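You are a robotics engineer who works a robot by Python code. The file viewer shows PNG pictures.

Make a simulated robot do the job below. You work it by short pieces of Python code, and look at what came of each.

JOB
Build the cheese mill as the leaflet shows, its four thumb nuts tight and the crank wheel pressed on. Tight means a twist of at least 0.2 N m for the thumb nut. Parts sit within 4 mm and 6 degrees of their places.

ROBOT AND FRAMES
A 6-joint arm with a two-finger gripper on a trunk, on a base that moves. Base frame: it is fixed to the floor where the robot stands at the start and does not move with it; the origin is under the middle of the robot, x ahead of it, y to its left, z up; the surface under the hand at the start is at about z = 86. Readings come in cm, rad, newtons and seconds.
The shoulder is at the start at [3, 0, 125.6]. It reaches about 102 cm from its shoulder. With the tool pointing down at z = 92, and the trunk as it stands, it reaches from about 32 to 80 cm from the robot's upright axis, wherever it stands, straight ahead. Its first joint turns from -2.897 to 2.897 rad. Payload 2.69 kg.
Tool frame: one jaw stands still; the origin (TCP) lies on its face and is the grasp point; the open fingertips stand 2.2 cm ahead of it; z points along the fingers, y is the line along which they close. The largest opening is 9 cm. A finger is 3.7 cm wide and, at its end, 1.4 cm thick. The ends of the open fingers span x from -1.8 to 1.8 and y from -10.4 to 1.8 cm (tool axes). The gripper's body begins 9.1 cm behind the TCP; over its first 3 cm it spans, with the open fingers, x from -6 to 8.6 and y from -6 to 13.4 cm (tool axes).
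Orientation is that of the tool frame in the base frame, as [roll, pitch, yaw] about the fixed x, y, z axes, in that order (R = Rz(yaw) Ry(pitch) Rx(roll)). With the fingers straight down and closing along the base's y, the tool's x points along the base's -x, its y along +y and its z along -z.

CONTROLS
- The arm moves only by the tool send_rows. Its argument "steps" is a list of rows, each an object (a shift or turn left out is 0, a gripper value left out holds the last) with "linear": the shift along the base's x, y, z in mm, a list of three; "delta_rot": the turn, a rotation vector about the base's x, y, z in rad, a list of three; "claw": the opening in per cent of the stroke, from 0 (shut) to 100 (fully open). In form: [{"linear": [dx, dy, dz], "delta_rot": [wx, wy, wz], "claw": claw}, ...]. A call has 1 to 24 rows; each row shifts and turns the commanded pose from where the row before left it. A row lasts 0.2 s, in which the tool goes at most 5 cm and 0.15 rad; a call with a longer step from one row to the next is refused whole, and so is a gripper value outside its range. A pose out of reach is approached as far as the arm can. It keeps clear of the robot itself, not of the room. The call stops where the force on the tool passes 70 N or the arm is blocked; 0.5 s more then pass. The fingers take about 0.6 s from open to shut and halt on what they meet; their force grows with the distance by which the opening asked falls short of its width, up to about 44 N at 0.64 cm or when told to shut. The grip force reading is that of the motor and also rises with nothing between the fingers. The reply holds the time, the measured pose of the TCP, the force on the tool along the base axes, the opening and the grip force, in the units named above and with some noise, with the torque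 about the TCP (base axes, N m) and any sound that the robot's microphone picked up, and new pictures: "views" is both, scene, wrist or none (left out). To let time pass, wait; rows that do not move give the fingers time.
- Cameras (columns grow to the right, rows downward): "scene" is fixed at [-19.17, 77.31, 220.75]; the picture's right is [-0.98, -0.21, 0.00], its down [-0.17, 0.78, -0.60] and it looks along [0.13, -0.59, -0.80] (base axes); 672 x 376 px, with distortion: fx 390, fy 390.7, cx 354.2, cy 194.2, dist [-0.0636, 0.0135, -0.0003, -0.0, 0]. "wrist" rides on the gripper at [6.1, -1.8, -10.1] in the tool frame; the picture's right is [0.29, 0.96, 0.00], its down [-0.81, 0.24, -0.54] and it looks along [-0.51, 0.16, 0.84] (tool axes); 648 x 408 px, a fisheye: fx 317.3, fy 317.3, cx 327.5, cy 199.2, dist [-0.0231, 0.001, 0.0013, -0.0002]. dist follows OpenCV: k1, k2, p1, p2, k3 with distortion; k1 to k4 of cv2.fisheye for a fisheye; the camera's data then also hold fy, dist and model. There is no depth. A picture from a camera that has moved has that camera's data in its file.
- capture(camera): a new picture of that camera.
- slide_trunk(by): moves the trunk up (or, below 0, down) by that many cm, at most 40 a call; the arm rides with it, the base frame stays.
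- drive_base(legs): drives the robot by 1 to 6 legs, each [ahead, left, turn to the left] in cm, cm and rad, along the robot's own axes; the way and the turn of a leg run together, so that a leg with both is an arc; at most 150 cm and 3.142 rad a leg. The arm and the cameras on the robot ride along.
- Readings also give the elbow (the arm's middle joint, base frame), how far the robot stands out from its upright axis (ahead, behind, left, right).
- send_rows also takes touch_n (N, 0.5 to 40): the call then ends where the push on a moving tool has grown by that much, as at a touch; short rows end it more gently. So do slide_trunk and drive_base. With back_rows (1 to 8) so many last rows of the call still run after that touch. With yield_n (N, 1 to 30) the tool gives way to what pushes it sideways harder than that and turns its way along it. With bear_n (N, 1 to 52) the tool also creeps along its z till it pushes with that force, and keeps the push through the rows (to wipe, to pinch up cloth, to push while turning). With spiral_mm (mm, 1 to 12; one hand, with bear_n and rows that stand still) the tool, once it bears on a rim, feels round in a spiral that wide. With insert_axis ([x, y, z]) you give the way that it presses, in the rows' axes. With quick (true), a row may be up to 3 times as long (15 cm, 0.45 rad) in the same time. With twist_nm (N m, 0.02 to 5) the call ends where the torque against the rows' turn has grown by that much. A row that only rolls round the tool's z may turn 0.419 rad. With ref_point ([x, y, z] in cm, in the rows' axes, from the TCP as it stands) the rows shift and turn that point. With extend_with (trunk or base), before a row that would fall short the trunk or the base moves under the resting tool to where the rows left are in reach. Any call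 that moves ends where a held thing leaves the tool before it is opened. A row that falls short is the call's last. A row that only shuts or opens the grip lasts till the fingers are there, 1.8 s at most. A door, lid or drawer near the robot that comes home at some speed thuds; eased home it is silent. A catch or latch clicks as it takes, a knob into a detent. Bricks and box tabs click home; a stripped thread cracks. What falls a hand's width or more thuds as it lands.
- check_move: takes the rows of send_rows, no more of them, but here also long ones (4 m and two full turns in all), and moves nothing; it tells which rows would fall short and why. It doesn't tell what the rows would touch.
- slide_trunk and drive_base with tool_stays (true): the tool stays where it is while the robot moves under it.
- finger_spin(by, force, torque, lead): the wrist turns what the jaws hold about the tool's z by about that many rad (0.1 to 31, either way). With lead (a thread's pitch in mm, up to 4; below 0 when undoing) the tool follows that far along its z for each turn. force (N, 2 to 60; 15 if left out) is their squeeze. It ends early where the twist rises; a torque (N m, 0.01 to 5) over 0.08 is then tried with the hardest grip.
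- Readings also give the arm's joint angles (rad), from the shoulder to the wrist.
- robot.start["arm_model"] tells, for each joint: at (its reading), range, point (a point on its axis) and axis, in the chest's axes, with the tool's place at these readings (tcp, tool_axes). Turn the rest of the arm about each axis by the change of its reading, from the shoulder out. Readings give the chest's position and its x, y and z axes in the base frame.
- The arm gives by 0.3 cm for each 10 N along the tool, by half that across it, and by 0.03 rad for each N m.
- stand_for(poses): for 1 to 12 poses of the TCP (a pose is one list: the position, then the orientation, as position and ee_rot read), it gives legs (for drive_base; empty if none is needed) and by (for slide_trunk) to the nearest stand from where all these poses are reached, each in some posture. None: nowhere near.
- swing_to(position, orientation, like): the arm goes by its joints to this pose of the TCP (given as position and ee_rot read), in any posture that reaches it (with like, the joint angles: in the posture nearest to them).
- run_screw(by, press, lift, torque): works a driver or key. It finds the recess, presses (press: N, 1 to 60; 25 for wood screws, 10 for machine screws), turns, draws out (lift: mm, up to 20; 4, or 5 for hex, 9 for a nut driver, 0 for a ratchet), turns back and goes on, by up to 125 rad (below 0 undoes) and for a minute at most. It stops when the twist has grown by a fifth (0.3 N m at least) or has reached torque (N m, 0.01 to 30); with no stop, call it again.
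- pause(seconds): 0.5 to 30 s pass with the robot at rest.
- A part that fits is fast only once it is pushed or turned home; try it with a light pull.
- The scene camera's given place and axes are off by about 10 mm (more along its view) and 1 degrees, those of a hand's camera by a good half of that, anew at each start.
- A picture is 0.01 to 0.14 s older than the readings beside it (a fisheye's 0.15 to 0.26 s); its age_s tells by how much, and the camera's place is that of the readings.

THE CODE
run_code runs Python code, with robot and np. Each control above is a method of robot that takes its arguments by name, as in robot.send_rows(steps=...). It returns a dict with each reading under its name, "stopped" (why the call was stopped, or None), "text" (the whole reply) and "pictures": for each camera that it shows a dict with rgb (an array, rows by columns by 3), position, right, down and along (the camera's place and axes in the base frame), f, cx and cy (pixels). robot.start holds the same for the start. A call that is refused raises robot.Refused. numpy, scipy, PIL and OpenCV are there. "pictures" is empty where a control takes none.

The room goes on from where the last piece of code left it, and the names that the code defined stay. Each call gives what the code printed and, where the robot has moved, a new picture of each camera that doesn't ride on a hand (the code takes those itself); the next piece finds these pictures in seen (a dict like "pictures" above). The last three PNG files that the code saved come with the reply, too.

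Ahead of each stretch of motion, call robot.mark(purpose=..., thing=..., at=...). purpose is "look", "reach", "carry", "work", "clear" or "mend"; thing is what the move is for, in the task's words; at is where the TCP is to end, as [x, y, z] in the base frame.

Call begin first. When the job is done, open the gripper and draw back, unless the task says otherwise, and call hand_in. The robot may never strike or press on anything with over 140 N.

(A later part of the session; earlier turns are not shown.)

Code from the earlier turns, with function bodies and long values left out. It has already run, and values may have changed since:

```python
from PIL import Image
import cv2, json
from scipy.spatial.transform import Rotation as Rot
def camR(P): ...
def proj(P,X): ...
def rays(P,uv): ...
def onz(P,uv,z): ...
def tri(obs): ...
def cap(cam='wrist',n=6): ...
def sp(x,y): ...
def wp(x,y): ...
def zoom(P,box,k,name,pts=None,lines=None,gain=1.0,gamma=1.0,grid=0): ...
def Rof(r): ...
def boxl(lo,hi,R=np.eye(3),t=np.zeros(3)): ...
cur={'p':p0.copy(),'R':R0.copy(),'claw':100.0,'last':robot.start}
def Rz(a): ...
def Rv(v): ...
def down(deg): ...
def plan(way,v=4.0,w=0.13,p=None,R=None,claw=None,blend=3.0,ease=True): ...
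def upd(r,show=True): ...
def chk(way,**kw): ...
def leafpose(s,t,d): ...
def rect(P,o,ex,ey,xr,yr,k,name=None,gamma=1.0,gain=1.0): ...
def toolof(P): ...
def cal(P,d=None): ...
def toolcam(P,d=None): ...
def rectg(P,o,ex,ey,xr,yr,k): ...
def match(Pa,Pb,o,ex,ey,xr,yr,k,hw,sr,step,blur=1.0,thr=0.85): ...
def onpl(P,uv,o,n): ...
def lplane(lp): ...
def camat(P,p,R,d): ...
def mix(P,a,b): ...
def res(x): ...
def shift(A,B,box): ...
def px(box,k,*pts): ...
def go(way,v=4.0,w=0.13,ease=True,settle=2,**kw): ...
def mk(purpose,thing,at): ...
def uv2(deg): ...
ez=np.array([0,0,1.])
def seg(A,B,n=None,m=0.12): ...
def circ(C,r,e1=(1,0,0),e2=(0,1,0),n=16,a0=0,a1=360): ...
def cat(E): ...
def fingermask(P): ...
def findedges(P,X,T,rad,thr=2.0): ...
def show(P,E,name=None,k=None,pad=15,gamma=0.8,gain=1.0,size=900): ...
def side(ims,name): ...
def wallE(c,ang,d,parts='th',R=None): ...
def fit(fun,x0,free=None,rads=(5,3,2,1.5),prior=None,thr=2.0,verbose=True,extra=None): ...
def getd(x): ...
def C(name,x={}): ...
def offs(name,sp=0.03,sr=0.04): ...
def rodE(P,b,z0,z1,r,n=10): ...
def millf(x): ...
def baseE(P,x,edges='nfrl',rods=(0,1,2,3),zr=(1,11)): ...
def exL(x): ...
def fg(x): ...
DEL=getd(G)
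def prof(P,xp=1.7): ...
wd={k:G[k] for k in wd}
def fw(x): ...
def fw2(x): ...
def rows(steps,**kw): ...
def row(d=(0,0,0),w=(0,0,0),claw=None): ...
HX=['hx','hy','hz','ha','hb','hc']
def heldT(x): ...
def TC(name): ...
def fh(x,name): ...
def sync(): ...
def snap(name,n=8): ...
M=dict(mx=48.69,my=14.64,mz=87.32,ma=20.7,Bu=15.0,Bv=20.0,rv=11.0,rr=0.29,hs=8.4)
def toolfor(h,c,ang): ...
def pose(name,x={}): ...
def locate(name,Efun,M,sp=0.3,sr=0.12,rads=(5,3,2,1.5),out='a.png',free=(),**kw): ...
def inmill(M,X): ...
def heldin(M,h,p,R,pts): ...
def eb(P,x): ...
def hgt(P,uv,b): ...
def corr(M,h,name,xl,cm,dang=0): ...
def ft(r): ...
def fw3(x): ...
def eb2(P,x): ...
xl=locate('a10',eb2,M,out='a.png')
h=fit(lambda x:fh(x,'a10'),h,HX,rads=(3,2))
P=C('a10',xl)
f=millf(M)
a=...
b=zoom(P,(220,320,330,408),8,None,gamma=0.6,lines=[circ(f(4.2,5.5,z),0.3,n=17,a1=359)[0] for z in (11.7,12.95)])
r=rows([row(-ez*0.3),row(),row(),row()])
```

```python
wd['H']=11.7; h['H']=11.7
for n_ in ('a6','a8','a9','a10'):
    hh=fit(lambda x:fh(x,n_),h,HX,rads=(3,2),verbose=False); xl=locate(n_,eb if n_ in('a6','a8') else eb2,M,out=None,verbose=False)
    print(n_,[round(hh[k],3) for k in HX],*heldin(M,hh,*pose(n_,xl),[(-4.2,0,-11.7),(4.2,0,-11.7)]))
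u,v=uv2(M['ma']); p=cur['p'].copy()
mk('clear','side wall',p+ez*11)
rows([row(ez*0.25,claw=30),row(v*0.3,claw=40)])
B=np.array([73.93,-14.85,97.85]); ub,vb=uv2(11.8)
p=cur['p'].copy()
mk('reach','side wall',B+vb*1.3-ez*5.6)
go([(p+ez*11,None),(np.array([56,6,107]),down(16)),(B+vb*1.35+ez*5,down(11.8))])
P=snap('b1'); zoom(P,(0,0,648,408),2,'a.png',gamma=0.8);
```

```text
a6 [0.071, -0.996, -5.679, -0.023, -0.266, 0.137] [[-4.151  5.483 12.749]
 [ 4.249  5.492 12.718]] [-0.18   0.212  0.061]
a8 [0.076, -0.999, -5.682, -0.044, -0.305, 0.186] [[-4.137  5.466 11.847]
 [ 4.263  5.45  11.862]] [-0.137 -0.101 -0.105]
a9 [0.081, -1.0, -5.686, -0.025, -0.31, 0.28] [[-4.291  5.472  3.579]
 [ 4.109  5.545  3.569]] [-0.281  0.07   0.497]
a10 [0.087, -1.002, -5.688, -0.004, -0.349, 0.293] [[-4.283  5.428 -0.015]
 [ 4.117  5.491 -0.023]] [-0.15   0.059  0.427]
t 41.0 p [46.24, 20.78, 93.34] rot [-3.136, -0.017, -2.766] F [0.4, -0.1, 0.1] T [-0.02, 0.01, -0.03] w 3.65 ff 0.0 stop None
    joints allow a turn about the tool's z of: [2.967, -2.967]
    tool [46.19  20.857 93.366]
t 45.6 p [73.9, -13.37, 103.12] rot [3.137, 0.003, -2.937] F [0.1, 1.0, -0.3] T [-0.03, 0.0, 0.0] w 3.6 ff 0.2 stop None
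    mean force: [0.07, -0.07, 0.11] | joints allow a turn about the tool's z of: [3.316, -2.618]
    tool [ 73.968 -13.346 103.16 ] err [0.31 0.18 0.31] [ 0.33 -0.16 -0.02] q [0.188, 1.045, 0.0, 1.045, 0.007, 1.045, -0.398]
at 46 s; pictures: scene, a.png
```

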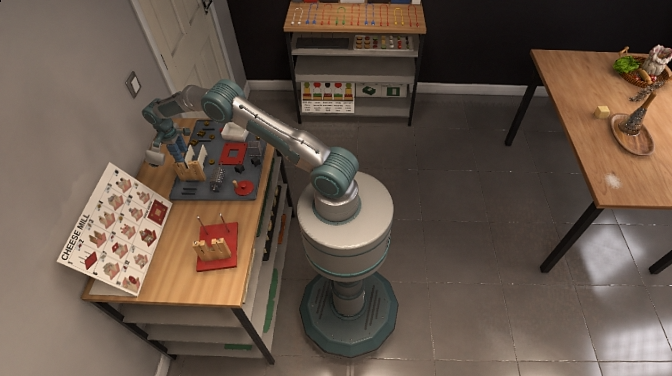

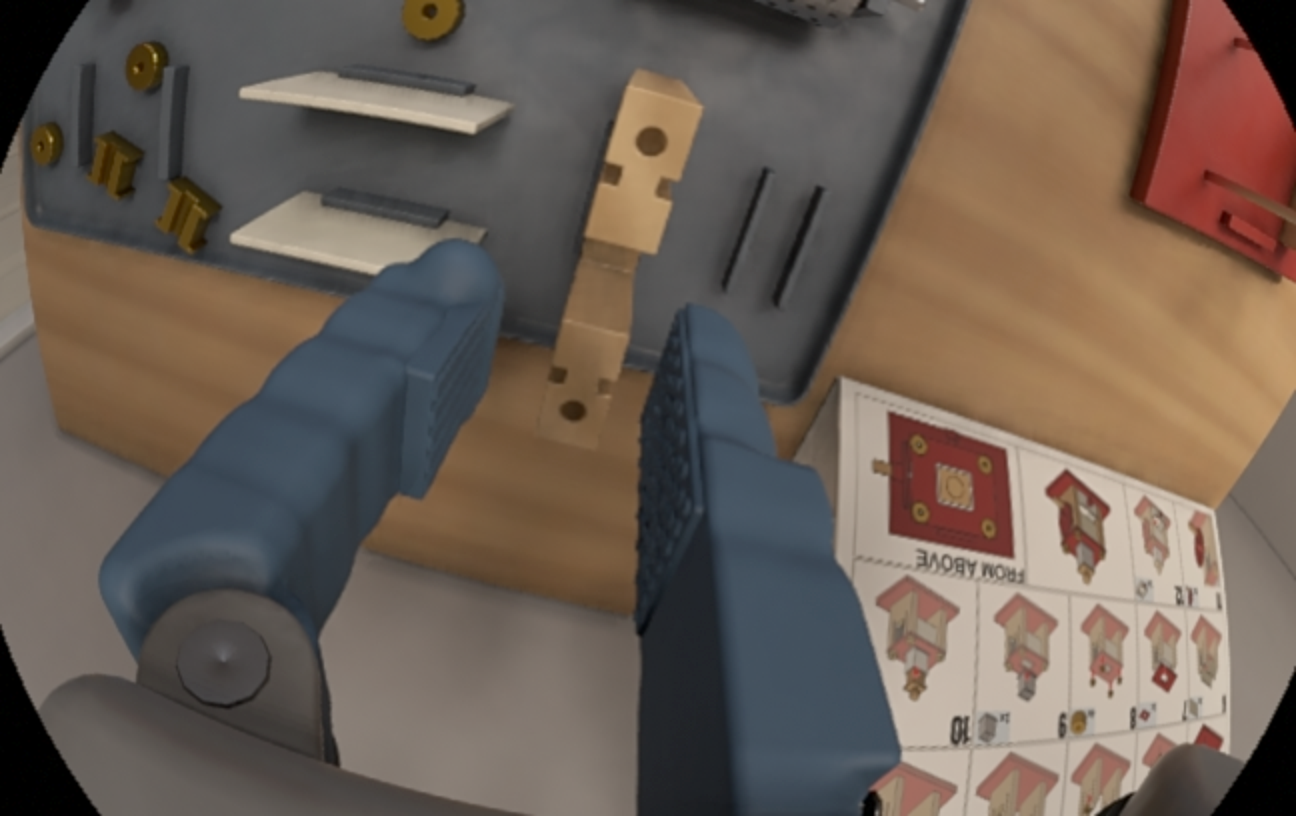

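```python
def fb(x): return [(C('b1'),wallE((x['bx'],x['by'],x['z']),x['ba'],x,'thg'))]
xb=fit(fb,dict(wd,bx=73.93,by=-14.85,z=97.85,ba=11.8),['bx','by','ba','z'],rads=(6,3,2))
Pa,Pb,P0,P1=C('a1'),C('b1'),C('w0'),C('w1')
def q(k,x,y): return np.array([(x+0.5)/k-0.5,(y+0.5)/k-0.5])
for n_,obs in [('p1 +y top',[(Pa,q(3,452,124)),(Pb,q(2,474,126)),(P1,px((120,70),6,(160,733))[0])]),
 ('p1 -y top',[(Pa,q(3,190,108)),(Pb,q(2,240,91)),(P0,px((100,90),4,(650,826))[0])]),
 ('p2 +y top',[(Pa,q(3,431,348)),(P1,px((120,70),6,(222,965))[0])]),
 ('p2 -y top',[(Pa,q(3,185,301)),(Pb,q(2,231,238)),(P0,px((100,90),4,(660,920))[0])]),
 ('p1 +y bot',[(Pb,q(2,512,104)),(P1,px((120,70),6,(288,585))[0])])]:
    print(n_,tri(obs))
```

```text
bx=74.012(0.01) by=-14.789(0.00) ba=12.006(0.06) z=97.820(0.02) | n [111] med 0.2
p1 +y top (array([ 72.653, -20.99 ,  92.627]), [array([-0.2,  0.9]), array([-0.2, -1.9]), array([0.4, 0.4])])
p1 -y top (array([ 74.79 , -30.704,  92.439]), [array([0.2, 1. ]), array([ 0. , -1.3]), array([-0.1,  0.2])])
p2 +y top (array([ 78.737, -19.94 ,  92.22 ]), [array([-0.1, -0. ]), array([0., 0.])])
p2 -y top (array([ 80.727, -29.417,  92.484]), [array([0.5, 1.5]), array([-0.2, -2.2]), array([-0.1,  0.3])])
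p1 +y bot (array([ 72.706, -21.103,  85.913]), [array([-0.3, -0.5]), array([0.3, 0.3])])
at 46 s; pictures: none, as the robot has not moved
```

```python
B=np.array([xb['bx'],xb['by'],xb['z']]); ub,vb=uv2(11.9)
tg=B+vb*1.3-ez*5.75
mk('reach','side wall',tg)
go([(B+vb*1.32+ez*3,down(11.9),37),(tg,None,37)],v=3,settle=1)
snap('b2'); h=fit(lambda x:fh(x,'b2'),dict(h,hx=0.05,hy=-1.3,hz=-5.6),HX,rads=(12,8,4,2))
gap=-h['hy']-1.0
assert -0.1<gap<0.7
rows([row(-vb*gap,claw=28),row(claw=0),row()])
snap('b3'); h=fit(lambda x:fh(x,'b3'),dict(h,hy=-1.0),HX,rads=(8,4,2)); show(*fh(h,'b3')[0],'a.png');
```

```text
t 47.2 p [73.66, -13.61, 91.82] rot [-3.139, 0.003, -2.934] F [0.2, -0.2, 0.5] T [-0.01, -0.03, 0.07] w 3.32 ff 0.1 stop None
    joints allow a turn about the tool's z of: [3.316, -2.618]
    tool [ 73.624 -13.606  91.783] err [-0.12 -0.09 -0.29] [-0.11 -0.15 -0.02] q [0.19, 1.216, 0.0, 1.019, -0.002, 0.897, -0.394]
hx=-0.011(0.00) hy=-1.358(0.00) hz=-6.038(0.00) ha=0.085(0.05) hb=0.008(0.03) hc=-0.026(0.03) | n [139] med 0.19
t 48.1 p [73.79, -13.84, 91.66] rot [-3.141, 0.003, -2.934] F [0.2, -0.6, -1.0] T [0.01, 0.0, -0.02] w 1.92 ff 44.2 stop None
    mean force: [0.0, -0.63, -0.16] | joints allow a turn about the tool's z of: [3.316, -2.618]
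    tool [ 73.712 -13.889  91.577]
hx=-0.029(0.00) hy=-0.992(0.00) hz=-6.094(0.00) ha=0.057(0.05) hb=0.038(0.03) hc=0.056(0.03) | n [136] med 0.16
at 48 s; pictures: scene, a.png
```

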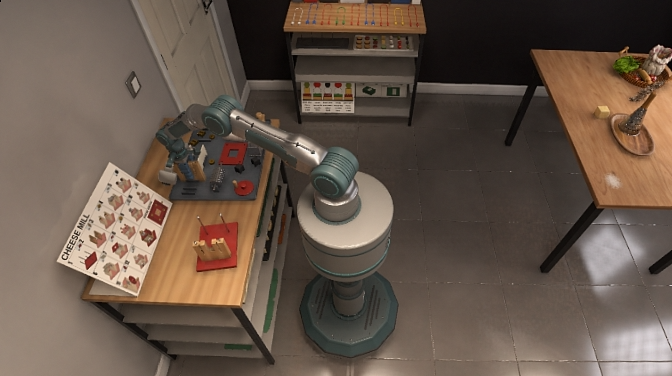

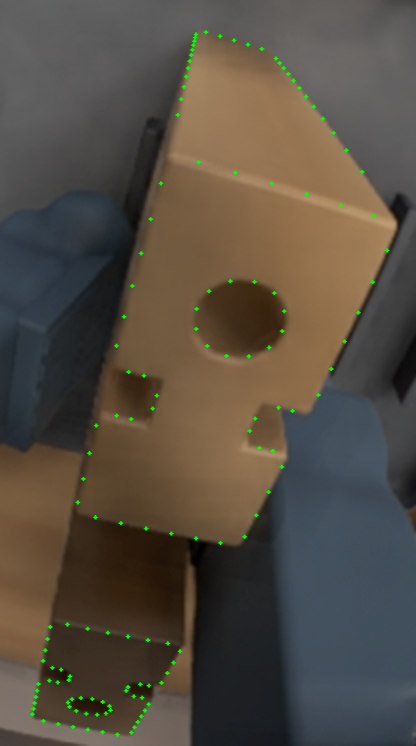

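```python
M.update(mz=87.52,ma=20.88,my=14.57); f=millf(M)
pt,Rt=toolfor(h,f(0,-5.6,11.7+13.9),M['ma'])
mk('carry','side wall',toolfor(h,f(0,-5.5,11.7),M['ma'])[0])
p=cur['p']
go([(p+ez*5,None),(p+np.array([-4,3.5,14.5]),None),(pt+np.array([3,-4,1.2]),Rt),(pt,Rt)],v=3.5)
P=snap('b4'); zoom(P,(0,0,648,408),2,'a.png',gamma=0.8);
```

```text
t 52.4 p [50.11, 10.37, 107.24] rot [3.14, 0.0, -2.778] F [-0.7, -0.1, -1.4] T [0.02, -0.03, 0.02] w 1.92 ff 43.7 stop None
    mean force: [-0.34, 0.26, -1.56] | joints allow a turn about the tool's z of: [3.142, -2.793]
    tool [ 50.112  10.34  107.225] err [-0.19  0.08  0.2 ] [ 0.02  0.07 -0.08] q [-0.215, 0.497, 0.0, 2.025, 0.003, 0.618, -0.15]
at 52 s; pictures: scene, a.png
```

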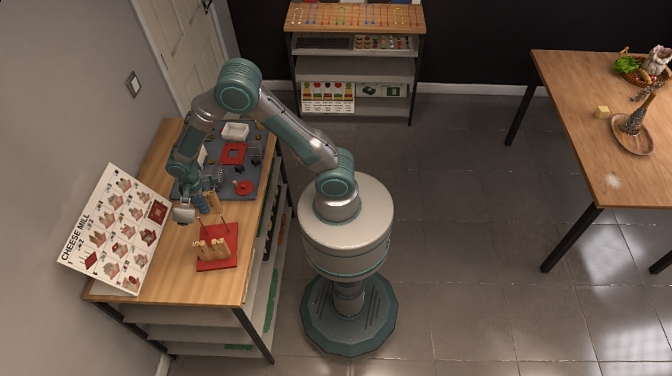

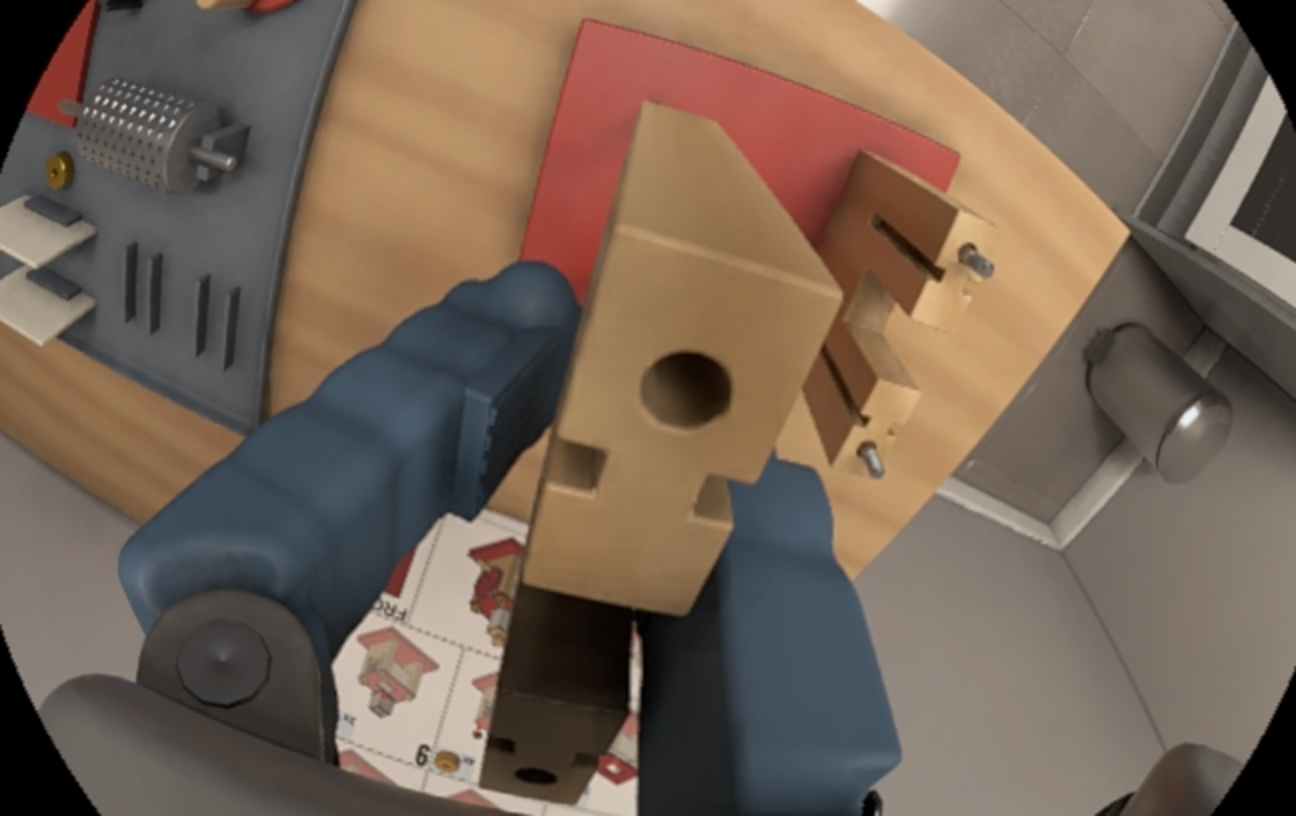

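```python
def eb4(P,x):
    f=millf(x); a,b=x['Bu']/2,x['Bv']/2
    return [seg(f(-a,-b),f(-a,b),24,0.03),seg(f(-a,-b),f(3,-b),14,0.04),seg(f(-a,b),f(-5.5,b),3,0.2)]+baseE(P,x,'',(2,3),(12.0,12.75))
def ebx(P,x,kind):
    f=millf(x); a,b=x['Bu']/2,x['Bv']/2
    if kind==1: return baseE(P,x,'',(0,1),(1,11.3))+[seg(f(-a,-1),f(-a,b),14,0.05),seg(f(-a,b),f(-4,b),5),seg(f(a,-b),f(a,-1),10),seg(f(-6,-b),f(a,-b),14)]
    return baseE(P,x,'',(0,1),(1,11.3))+[seg(f(-a,1),f(-a,b),14,0.05),seg(f(-a,b),f(-4,b),5),seg(f(a,-b),f(a,-6),5),seg(f(-5,-b),f(a,-b),14)]
views={'w0':lambda P,x:baseE(P,x,'frl'),'w1':lambda P,x:baseE(P,x),'a1':lambda P,x:baseE(P,x,'r',(1,),(1,6)),'a4':lambda P,x:ebx(P,x,1),'a6':lambda P,x:ebx(P,x,1),'a9':lambda P,x:ebx(P,x,2),'a10':lambda P,x:ebx(P,x,2),'b4':eb4}
def fall(x): 
    out=[]
    for n_,fn in views.items(): P=C(n_,x); out.append((P,fn(P,x)))
    return out
pri={'drx':(0,.6),'dry':(0,.6),'drz':(0,.6)}
for k in views: pri.update(offs(k,0.12 if k=='w1' else 0.06,0.08))
G2=dict(M,dx=DEL[0],dy=DEL[1],dz=DEL[2],drx=np.degrees(DEL[3]),dry=np.degrees(DEL[4]),drz=np.degrees(DEL[5]))
for k in pri: G2.setdefault(k,0)
G2=fit(fall,G2,list(M)+list(pri),prior=pri,rads=(4,2,1.5))
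show(*fall(G2)[-1],'a.png',size=1300);
```

```text
mx=48.707(0.03) my=14.589(0.03) mz=87.551(0.05) ma=20.865(0.09) Bu=14.995(0.03) Bv=19.932(0.03) rv=10.961(0.02) rr=0.286(0.00) hs=8.389(0.01) drx=0.028(0.05) dry=0.432(0.04) drz=-0.095(0.08) w0_x=-0.004(0.05) w0_y=0.014(0.05) w0_z=0.004(0.05) w0_a=0.014(0.06) w0_b=0.005(0.06) w0_c=-0.037(0.06) w1_x=0.085(0.04) w1_y=-0.063(0.04) w1_z=0.091(0.06) w1_a=0.048(0.07) w1_b=0.027(0.06) w1_c=-0.014(0.05) a1_x=-0.013(0.05) a1_y=-0.026(0.05) a1_z=-0.009(0.06) a1_a=-0.018(0.08) a1_b=0.006(0.07) a1_c=0.021(0.07) a4_x=-0.011(0.03) a4_y=0.044(0.03) a4_z=-0.097(0.04) a4_a=0.017(0.06) a4_b=-0.001(0.06) a4_c=-0.003(0.06) a6_x=-0.046(0.03) a6_y=0.040(0.03) a6_z=0.018(0.04) a6_a=-0.028(0.06) a6_b=0.017(0.06) a6_c=0.009(0.06) a9_x=-0.017(0.03) a9_y=-0.081(0.03) a9_z=-0.023(0.03) a9_a=0.039(0.06) a9_b=-0.016(0.06) a9_c=-0.050(0.05) a10_x=0.012(0.03) a10_y=-0.061(0.03) a10_z=-0.007(0.03) a10_a=-0.026(0.06) a10_b=0.040(0.06) a10_c=0.042(0.05) b4_x=0.058(0.03) b4_y=0.086(0.03) b4_z=0.090(0.05) b4_a=-0.035(0.07) b4_b=-0.087(0.06) b4_c=0.032(0.06) | n [120, 134, 26, 82, 80, 77, 70, 73] med 0.09
at 52 s; pictures: a.png
```

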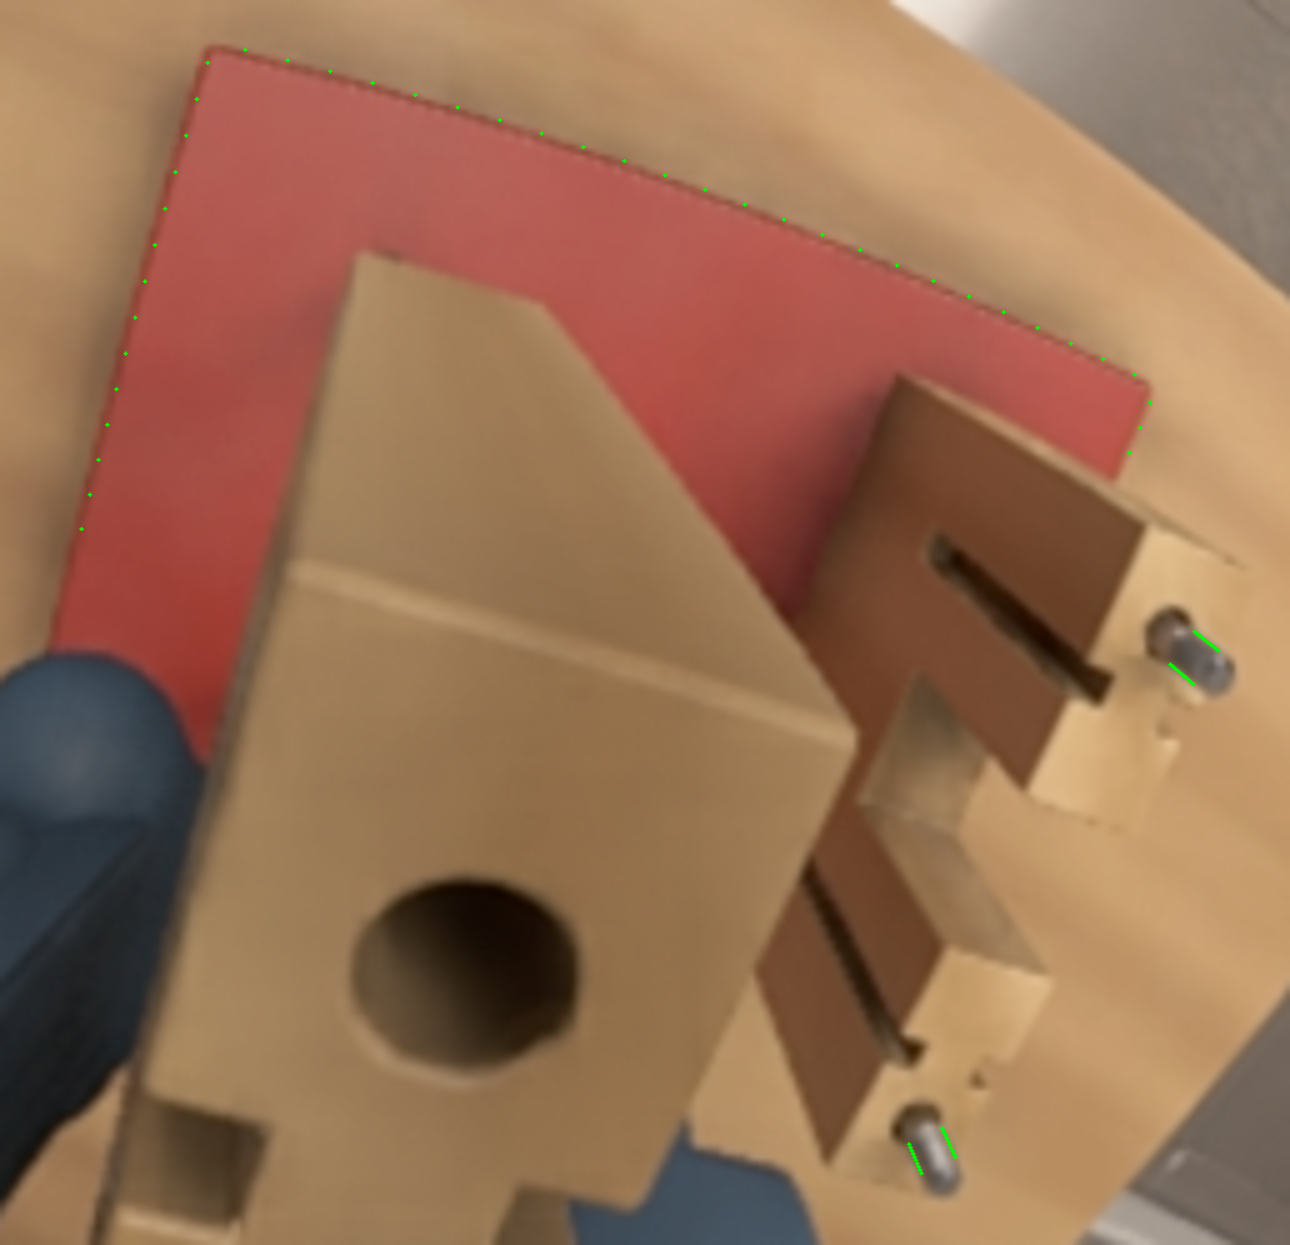

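```python
DEL[3:]=np.radians([0.05,0.47,-0.05])
M.update(mx=48.69,my=14.59,mz=87.55,ma=20.85,Bu=15.0,Bv=19.95,rv=10.98)
xl=locate('b4',eb4,M,out=None,sp=0.15,sr=0.08); h=fit(lambda x:fh(x,'b4'),h,HX,rads=(3,2))
print(heldin(M,h,*pose('b4',xl),[(-4.2,0,-11.7),(4.2,0,-11.7)]))
for n_ in ('a6','a8','a9','a10'):
    hh=fit(lambda x:fh(x,n_),dict(h,hx=0.08,hz=-5.685),HX,rads=(4,2),verbose=False); xx_=locate(n_,lambda P,x:ebx(P,x,1 if n_ in('a6','a8') else 2),M,out=None,verbose=False,sp=0.15,sr=0.08)
    print(n_,*heldin(M,hh,*pose(n_,xx_),[(-4.2,0,-11.7),(4.2,0,-11.7)]))
P=C('b4',xl); f=millf(M)
def onm(P,uv,axis,val):
    u,v=uv2(M['ma']); n={'u':u,'v':v,'z':ez}[axis]; o=np.array([M['mx'],M['my'],M['mz']])+n*val
    return inmill(M,onpl(P,np.atleast_2d(uv),o,n))
Q=lambda x,y:q(2,x,y)
print(onm(P,[Q(861,149),Q(959,208),Q(909,317),Q(870,270),Q(845,320),Q(878,376),Q(833,466),Q(876,214),Q(872,222),Q(944,272),Q(940,280)],'v',4.52))
```

```text
b4_x=0.050(0.02) b4_y=0.118(0.02) b4_z=0.191(0.05) b4_a=-0.056(0.07) b4_b=-0.101(0.05) b4_c=0.153(0.08) | n [80] med 0.12
hx=-0.036(0.00) hy=-0.980(0.00) hz=-6.105(0.00) ha=-0.095(0.05) hb=-0.018(0.03) hc=0.019(0.03) | n [138] med 0.17
(array([[-4.247, -5.354, 14.265],
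       [ 4.153, -5.334, 14.276]]), array([ 0.106, -0.071,  0.139]))
a6 [[-4.164  5.467 12.698]
 [ 4.236  5.489 12.674]] [-0.152  0.162  0.152]
a8 [[-4.148  5.452 11.804]
 [ 4.252  5.449 11.824]] [-0.11  -0.137 -0.022]
a9 [[-4.294  5.468  3.527]
 [ 4.105  5.548  3.521]] [-0.308  0.039  0.546]
a10 [[-4.285  5.423 -0.059]
 [ 4.115  5.495 -0.057]] [-0.182 -0.015  0.49 ]
[[-5.501  4.52   0.305]
 [-5.544  4.52  11.498]
 [-1.283  4.52  11.553]
 [-1.271  4.52   6.903]
 [ 1.246  4.52   6.703]
 [ 1.261  4.52  11.478]
 [ 5.348  4.52  11.733]
 [-3.328  4.52   5.144]
 [-2.92   4.52   5.084]
 [-3.425  4.52  12.365]
 [-3.115  4.52  12.354]]
at 52 s; pictures: none, as the robot has not moved
```

```python
def corr(M,h,name,xl,cm,dang=0,rot=0.25):
    p,R=pose(name,xl); t,Rh=heldT(h); pt,Rt=toolfor(h,millf(M)(*cm),M['ma']+dang)
    dR=Rt@R.T
    if np.degrees(np.linalg.norm(Rot.from_matrix(dR).as_rotvec()))<rot:
        dR=np.eye(3); pt=millf(M)(*cm)-R@t
    return cur['p']+(pt-p), dR@cur['R']
def shiftm(d): u,v=uv2(M['ma']); return u*d[0]+v*d[1]+ez*d[2]
go([(cur['p']+shiftm((-0.02,-0.146,-1.0)),None)],v=0.35)
snap('b5'); xl=locate('b5',eb4,M,out=None,sp=0.15,sr=0.08)
print(heldin(M,h,*pose('b5',xl),[(-4.2,0,-11.7),(4.2,0,-11.7)]))
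```

```text
t 53.6 p [50.22, 10.04, 106.33] rot [3.14, 0.0, -2.778] F [0.3, 0.0, -0.6] T [0.0, -0.01, 0.01] w 1.92 ff 43.7 stop None
    mean force: [-0.01, -0.02, -1.24] | joints allow a turn about the tool's z of: [3.142, -2.793]
    tool [ 50.213  10.065 106.219] err [ 0.07 -0.13 -0.01] [ 0.03 -0.03 -0.01] q [-0.209, 0.517, 0.0, 2.025, 0.002, 0.597, -0.155]
b5_x=0.045(0.02) b5_y=0.001(0.02) b5_z=0.259(0.04) b5_a=-0.131(0.06) b5_b=-0.083(0.05) b5_c=0.175(0.08) | n [81] med 0.12
(array([[-4.298, -5.76 , 13.329],
       [ 4.102, -5.739, 13.339]]), array([ 0.064, -0.063,  0.146]))
at 54 s; pictures: scene
```

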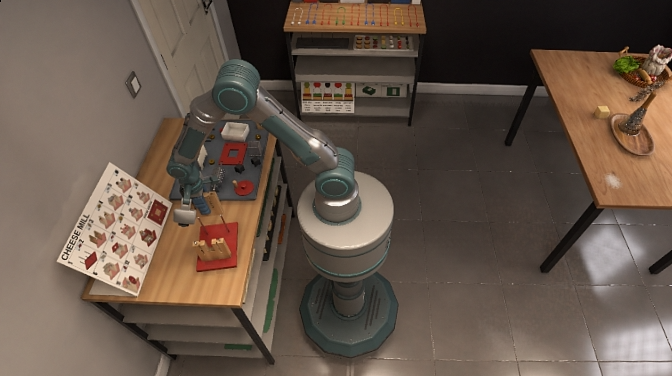

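```python
go([(cur['p']+shiftm((0.04,0.26,-0.2)),None)],v=0.17)
snap('b6'); xl=locate('b6',eb4,M,out=None,sp=0.15,sr=0.08)
X,a_=heldin(M,h,*pose('b6',xl),[(-4.2,0,-11.7),(4.2,0,-11.7)]); print(X,a_)
e=X.mean(0)[:2]-[-0.06,-5.49]
if np.abs(e).max()<0.06:
    r=rows([row(-ez*0.4)]*5,touch_n=8); ft(r)
```

```text
t 54.7 p [50.03, 10.28, 106.18] rot [3.14, 0.0, -2.778] F [0.6, -0.5, -1.5] T [0.02, -0.03, 0.05] w 1.92 ff 43.6 stop None
    mean force: [-0.12, -0.45, -1.52] | joints allow a turn about the tool's z of: [3.142, -2.793]
    tool [ 50.127  10.302 106.077] err [-0.03 -0.02  0.06] [ 0.   -0.03  0.03] q [-0.215, 0.52, 0.0, 2.028, 0.002, 0.592, -0.15]
b6_x=0.013(0.02) b6_y=-0.046(0.02) b6_z=0.204(0.04) b6_a=-0.113(0.06) b6_b=-0.064(0.05) b6_c=0.119(0.07) | n [81] med 0.13
[[-4.339 -5.537 13.131]
 [ 4.061 -5.52  13.143]] [ 0.076 -0.084  0.118]
at 55 s; pictures: scene
```

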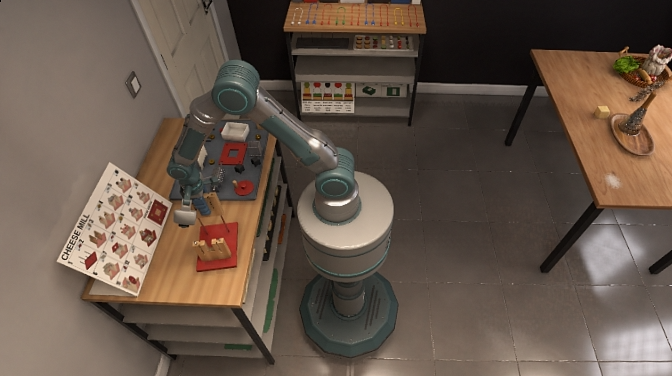

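```python
r=rows([row(shiftm((0.06,0.03,-0.2)))]+[row(-ez*0.45)]*5,touch_n=8); ft(r)
snap('b7'); xl=locate('b7',eb4,M,out=None,sp=0.15,sr=0.08)
print(*heldin(M,h,*pose('b7',xl),[(-4.2,0,-11.7),(4.2,0,-11.7)]))
```

```text
t 56.4 p [50.31, 10.34, 103.47] rot [3.14, 0.0, -2.778] F [-0.1, -0.5, -1.6] T [0.01, 0.01, -0.01] w 1.92 ff 44.2 stop None
    joints allow a turn about the tool's z of: [3.142, -2.793]
    tool [ 50.273  10.353 103.518]
    mill F [-0.271 -0.432 -1.6  ] T [ 0.013  0.006 -0.01 ]
b7_x=-0.073(0.01) b7_y=0.035(0.02) b7_z=0.127(0.04) b7_a=0.020(0.06) b7_b=0.105(0.04) b7_c=-0.130(0.06) | n [81] med 0.09
[[-4.254 -5.404 10.502]
 [ 4.146 -5.415 10.493]] [ 0.252  0.063 -0.079]
at 56 s; pictures: scene
```

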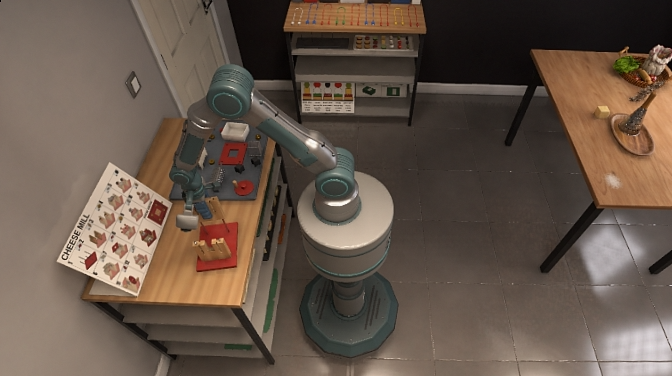

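```python
r=rows([row(shiftm((0,-0.005,-1.0)))]*10+[row(-ez*0.35)]*3,touch_n=7); ft(r)
P=snap('b8'); zoom(P,(0,0,648,408),2,'a.png',gamma=0.8)
def eb5(P,x):
    f=millf(x); a,b=x['Bu']/2,x['Bv']/2
    return [seg(f(-a,-b),f(-a,4),24,0.03),seg(f(-a,-b),f(1,-b),14,0.04)]+baseE(P,x,'',(2,3),(12.0,12.75))
xl=locate('b8',eb5,M,out='b.png',sp=0.15,sr=0.08); h=fit(lambda x:fh(x,'b8'),h,HX,rads=(3,2))
print(*heldin(M,h,*pose('b8',xl),[(-4.2,0,-11.7),(4.2,0,-11.7)]))
```

```text
t 60.9 p [50.37, 10.35, 94.52] rot [-3.139, -0.001, -2.78] F [-0.9, -1.9, -0.6] T [-0.05, 0.01, -0.06] w 1.92 ff 44.1 stop stopped in row 10: the force on the tool changed by as much as was asked; the commanded pose now lies on the row's line, as far along as the tool got
    joints allow a turn about the tool's z of: [3.142, -2.793] | stopped in row 10: the force on the tool changed by as much as was asked; the commanded pose now lies on the row's line, as far along as the tool got
    tool [50.311 10.399 94.515]
    mill F [-1.517 -1.455 -0.6  ] T [-0.043  0.027 -0.06 ]
b8_x=-0.054(0.01) b8_y=0.017(0.02) b8_z=-0.052(0.10) b8_a=0.011(0.07) b8_b=0.040(0.05) b8_c=0.051(0.06) | n [66] med 0.08
hx=-0.034(0.00) hy=-0.980(0.00) hz=-6.105(0.00) ha=-0.051(0.04) hb=-0.032(0.03) hc=0.096(0.03) | n [135] med 0.16
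[[-4.189 -5.421  1.322]
 [ 4.211 -5.447  1.318]] [-0.009  0.026 -0.182]
at 61 s; pictures: scene, a.png, b.png
```

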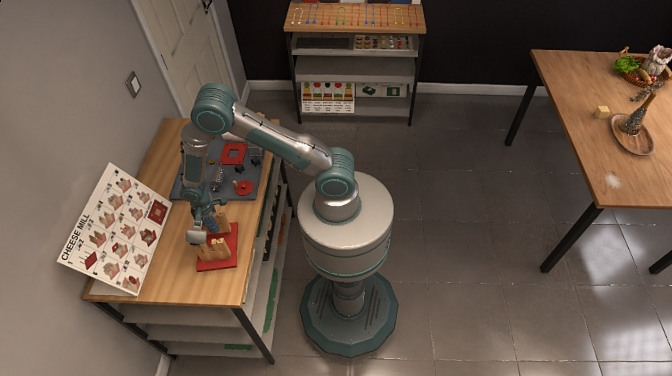

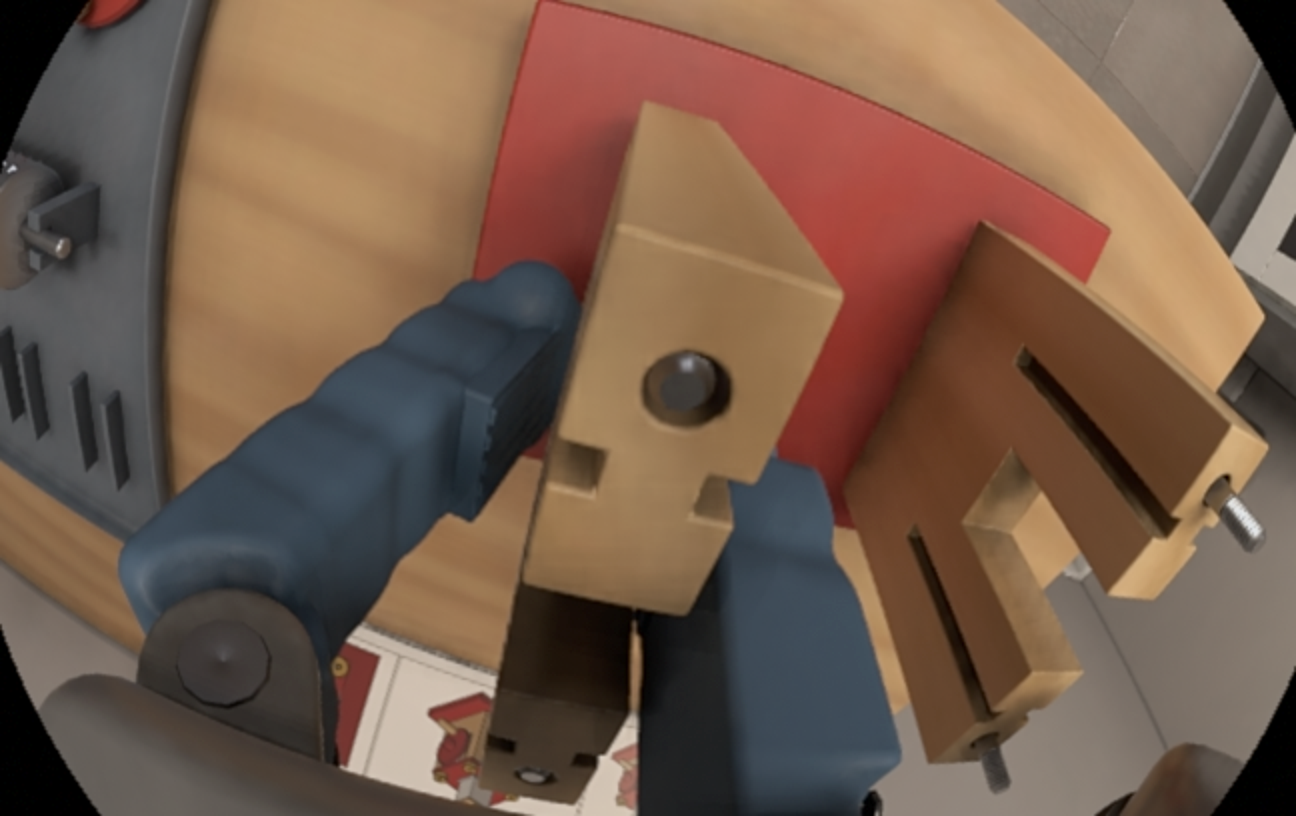

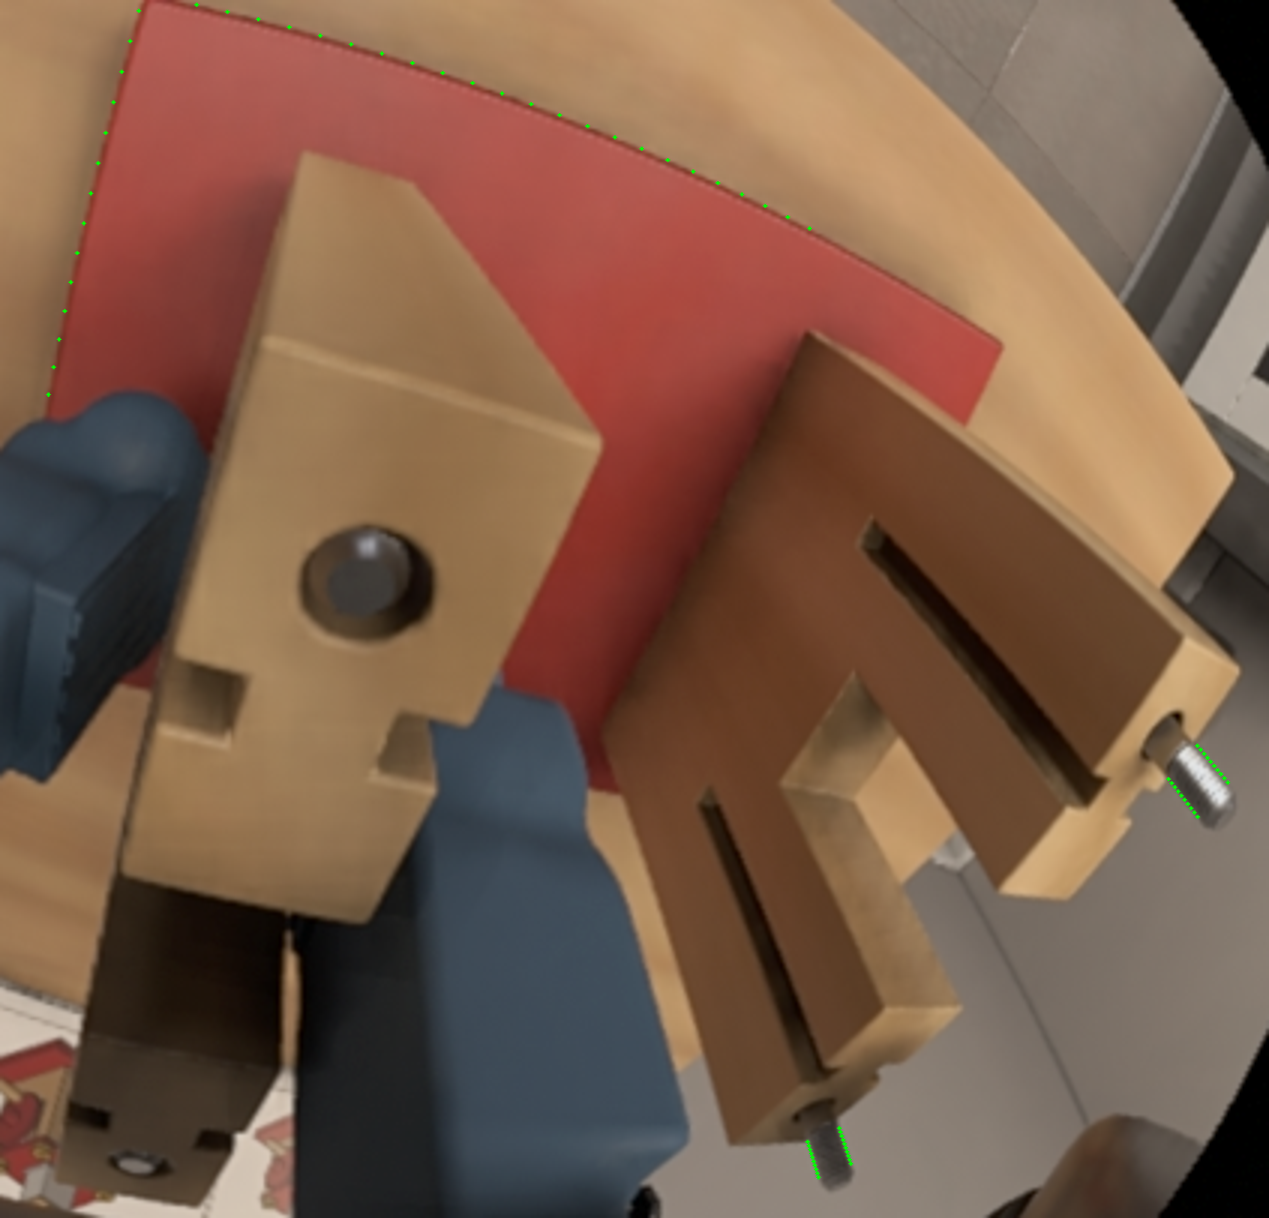

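```python
r=rows([row(shiftm((-0.08,-0.07,0.1))),row(-ez*0.2)]+[row(-ez*0.35)]*5,touch_n=7); ft(r)
P=snap('b9'); zoom(P,(250,120,450,408),4,'a.png',gamma=0.8);
```

```text
t 63.2 p [50.25, 10.43, 93.18] rot [3.139, 0.0, -2.778] F [1.2, 1.3, -0.6] T [0.02, -0.05, 0.02] w 1.92 ff 44.0 stop stopped in row 7: the force on the tool changed by as much as was asked; the commanded pose now lies on the row's line, as far along as the tool got
    joints allow a turn about the tool's z of: [3.142, -2.793] | stopped in row 7: the force on the tool changed by as much as was asked; the commanded pose now lies on the row's line, as far along as the tool got
    tool [50.214 10.366 93.11 ]
    mill F [ 1.584  0.788 -0.6  ] T [ 0.001 -0.054  0.02 ]
at 63 s; pictures: scene, a.png
```

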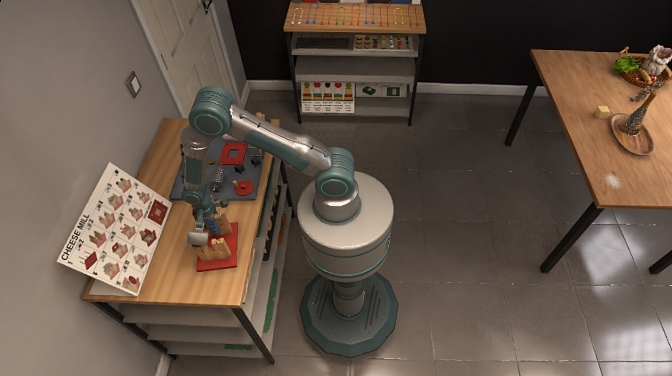

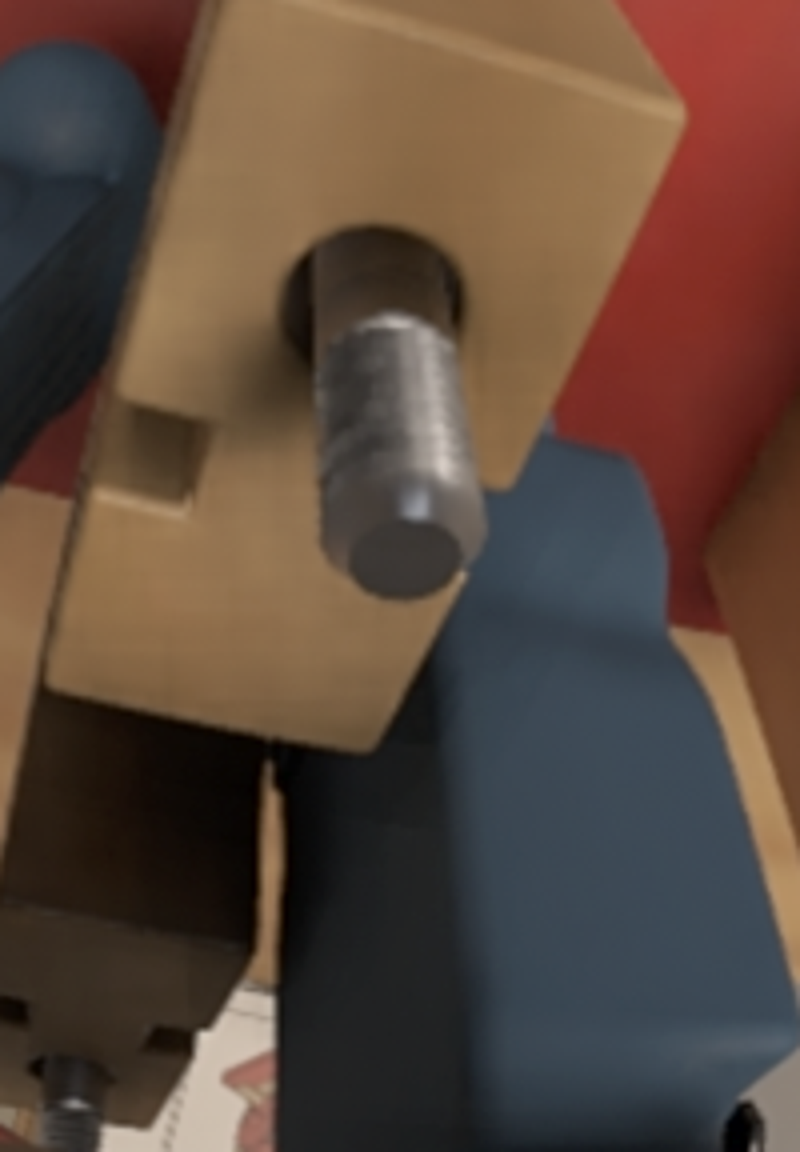

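```python
Pa,Pb,P0,P1=C('a1'),C('b1'),C('w0'),C('w1')
w0p=lambda x,y:px((100,90),4,(x,y))[0]
for n_,obs in [('nut1',[(P0,w0p(803,674)),(Pb,q(2,430,10)),(P1,px((120,70),6,(82,459))[0])]),
 ('nut2',[(P0,w0p(410,702)),(Pb,q(2,141,66)),(Pa,q(3,102,89))]),
 ('nut3',[(P0,w0p(245,751)),(Pb,q(2,41,145)),(P1,q(2,77,380))]),
 ('nut4',[(P0,w0p(329,186)),(P1,q(2,82,56))]),
 ('bear1',[(P0,w0p(520,836)),(Pb,q(2,180,218)),(Pa,q(3,152,290))]),
 ('bear2',[(P0,w0p(388,786)),(Pb,q(2,107,167)),(Pa,q(3,66,226))]),
 ('handle',[(P0,w0p(1305,430)),(P1,q(2,452,57))]),
 ('hub',[(P0,w0p(1305,302)),(P1,q(2,468,3))]),
 ]:
    print(n_,tri(obs))
print('table edge',onz(P0,[q(2,203,158),q(2,640,163),q(2,1290,318)],86.1))
print('tray',onz(P0,[q(2,222,210),q(2,948,250),q(2,318,592)],86.8))
for nm,P_ in (('w0',P0),('w1',P1)):
    a=rect(P_,(0,0,87.0),(0,-1,0),(-1,0,0),(0,62),(-92,-38),24,None,gamma=0.75).copy()
    for y in range(0,62,5): cv2.line(a,(y*24,0),(y*24,20),(255,255,0),1); cv2.putText(a,str(-y),(y*24+2,32),0,0.5,(255,255,0),1)
    for x_ in range(40,92,5): cv2.line(a,(0,(92-x_)*24),(20,(92-x_)*24),(255,255,0),1); cv2.putText(a,str(x_),(22,(92-x_)*24),0,0.5,(255,255,0),1)
    Image.fromarray(a).save(nm+'_top.png')
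```

```text
nut1 (array([ 70.142, -26.086,  87.178]), [array([ 0.3, -0.2]), array([-1.1, -0.6]), array([0.4, 0.4])])
nut2 (array([ 77.263, -41.545,  87.134]), [array([0.1, 0. ]), array([-0.7, -0.6]), array([0.5, 0.4])])
nut3 (array([ 83.952, -49.869,  87.247]), [array([-0.6,  0.5]), array([-0.3, -1.5]), array([1.1, 0.4])])
nut4 (array([ 54.789, -45.889,  87.455]), [array([ 0.2, -0.3]), array([-0.2,  0.2])])
bear1 (array([ 84.276, -36.138,  87.277]), [array([-0.3,  0.5]), array([-0.1, -1.2]), array([0.7, 0.5])])
bear2 (array([ 83.3  , -42.559,  87.319]), [array([-0.5,  0.8]), array([ 0.4, -1.3]), array([0.7, 0.3])])
handle (array([ 52.698, -14.311,  90.968]), [array([ 0.3, -0.3]), array([-0.3,  0.4])])
hub (array([ 49.772, -14.964,  88.25 ]), [array([-0.3,  0.3]), array([ 0.3, -0.4])])
table edge [[ 49.552 -60.761  86.1  ]
 [ 44.159 -30.544  86.1  ]
 [ 31.752  33.861  86.1  ]]
tray [[ 52.865 -58.195  86.8  ]
 [ 42.746 -10.296  86.8  ]
 [ 90.505 -50.97   86.8  ]]
at 63 s; pictures: w0_top.png, w1_top.png
```

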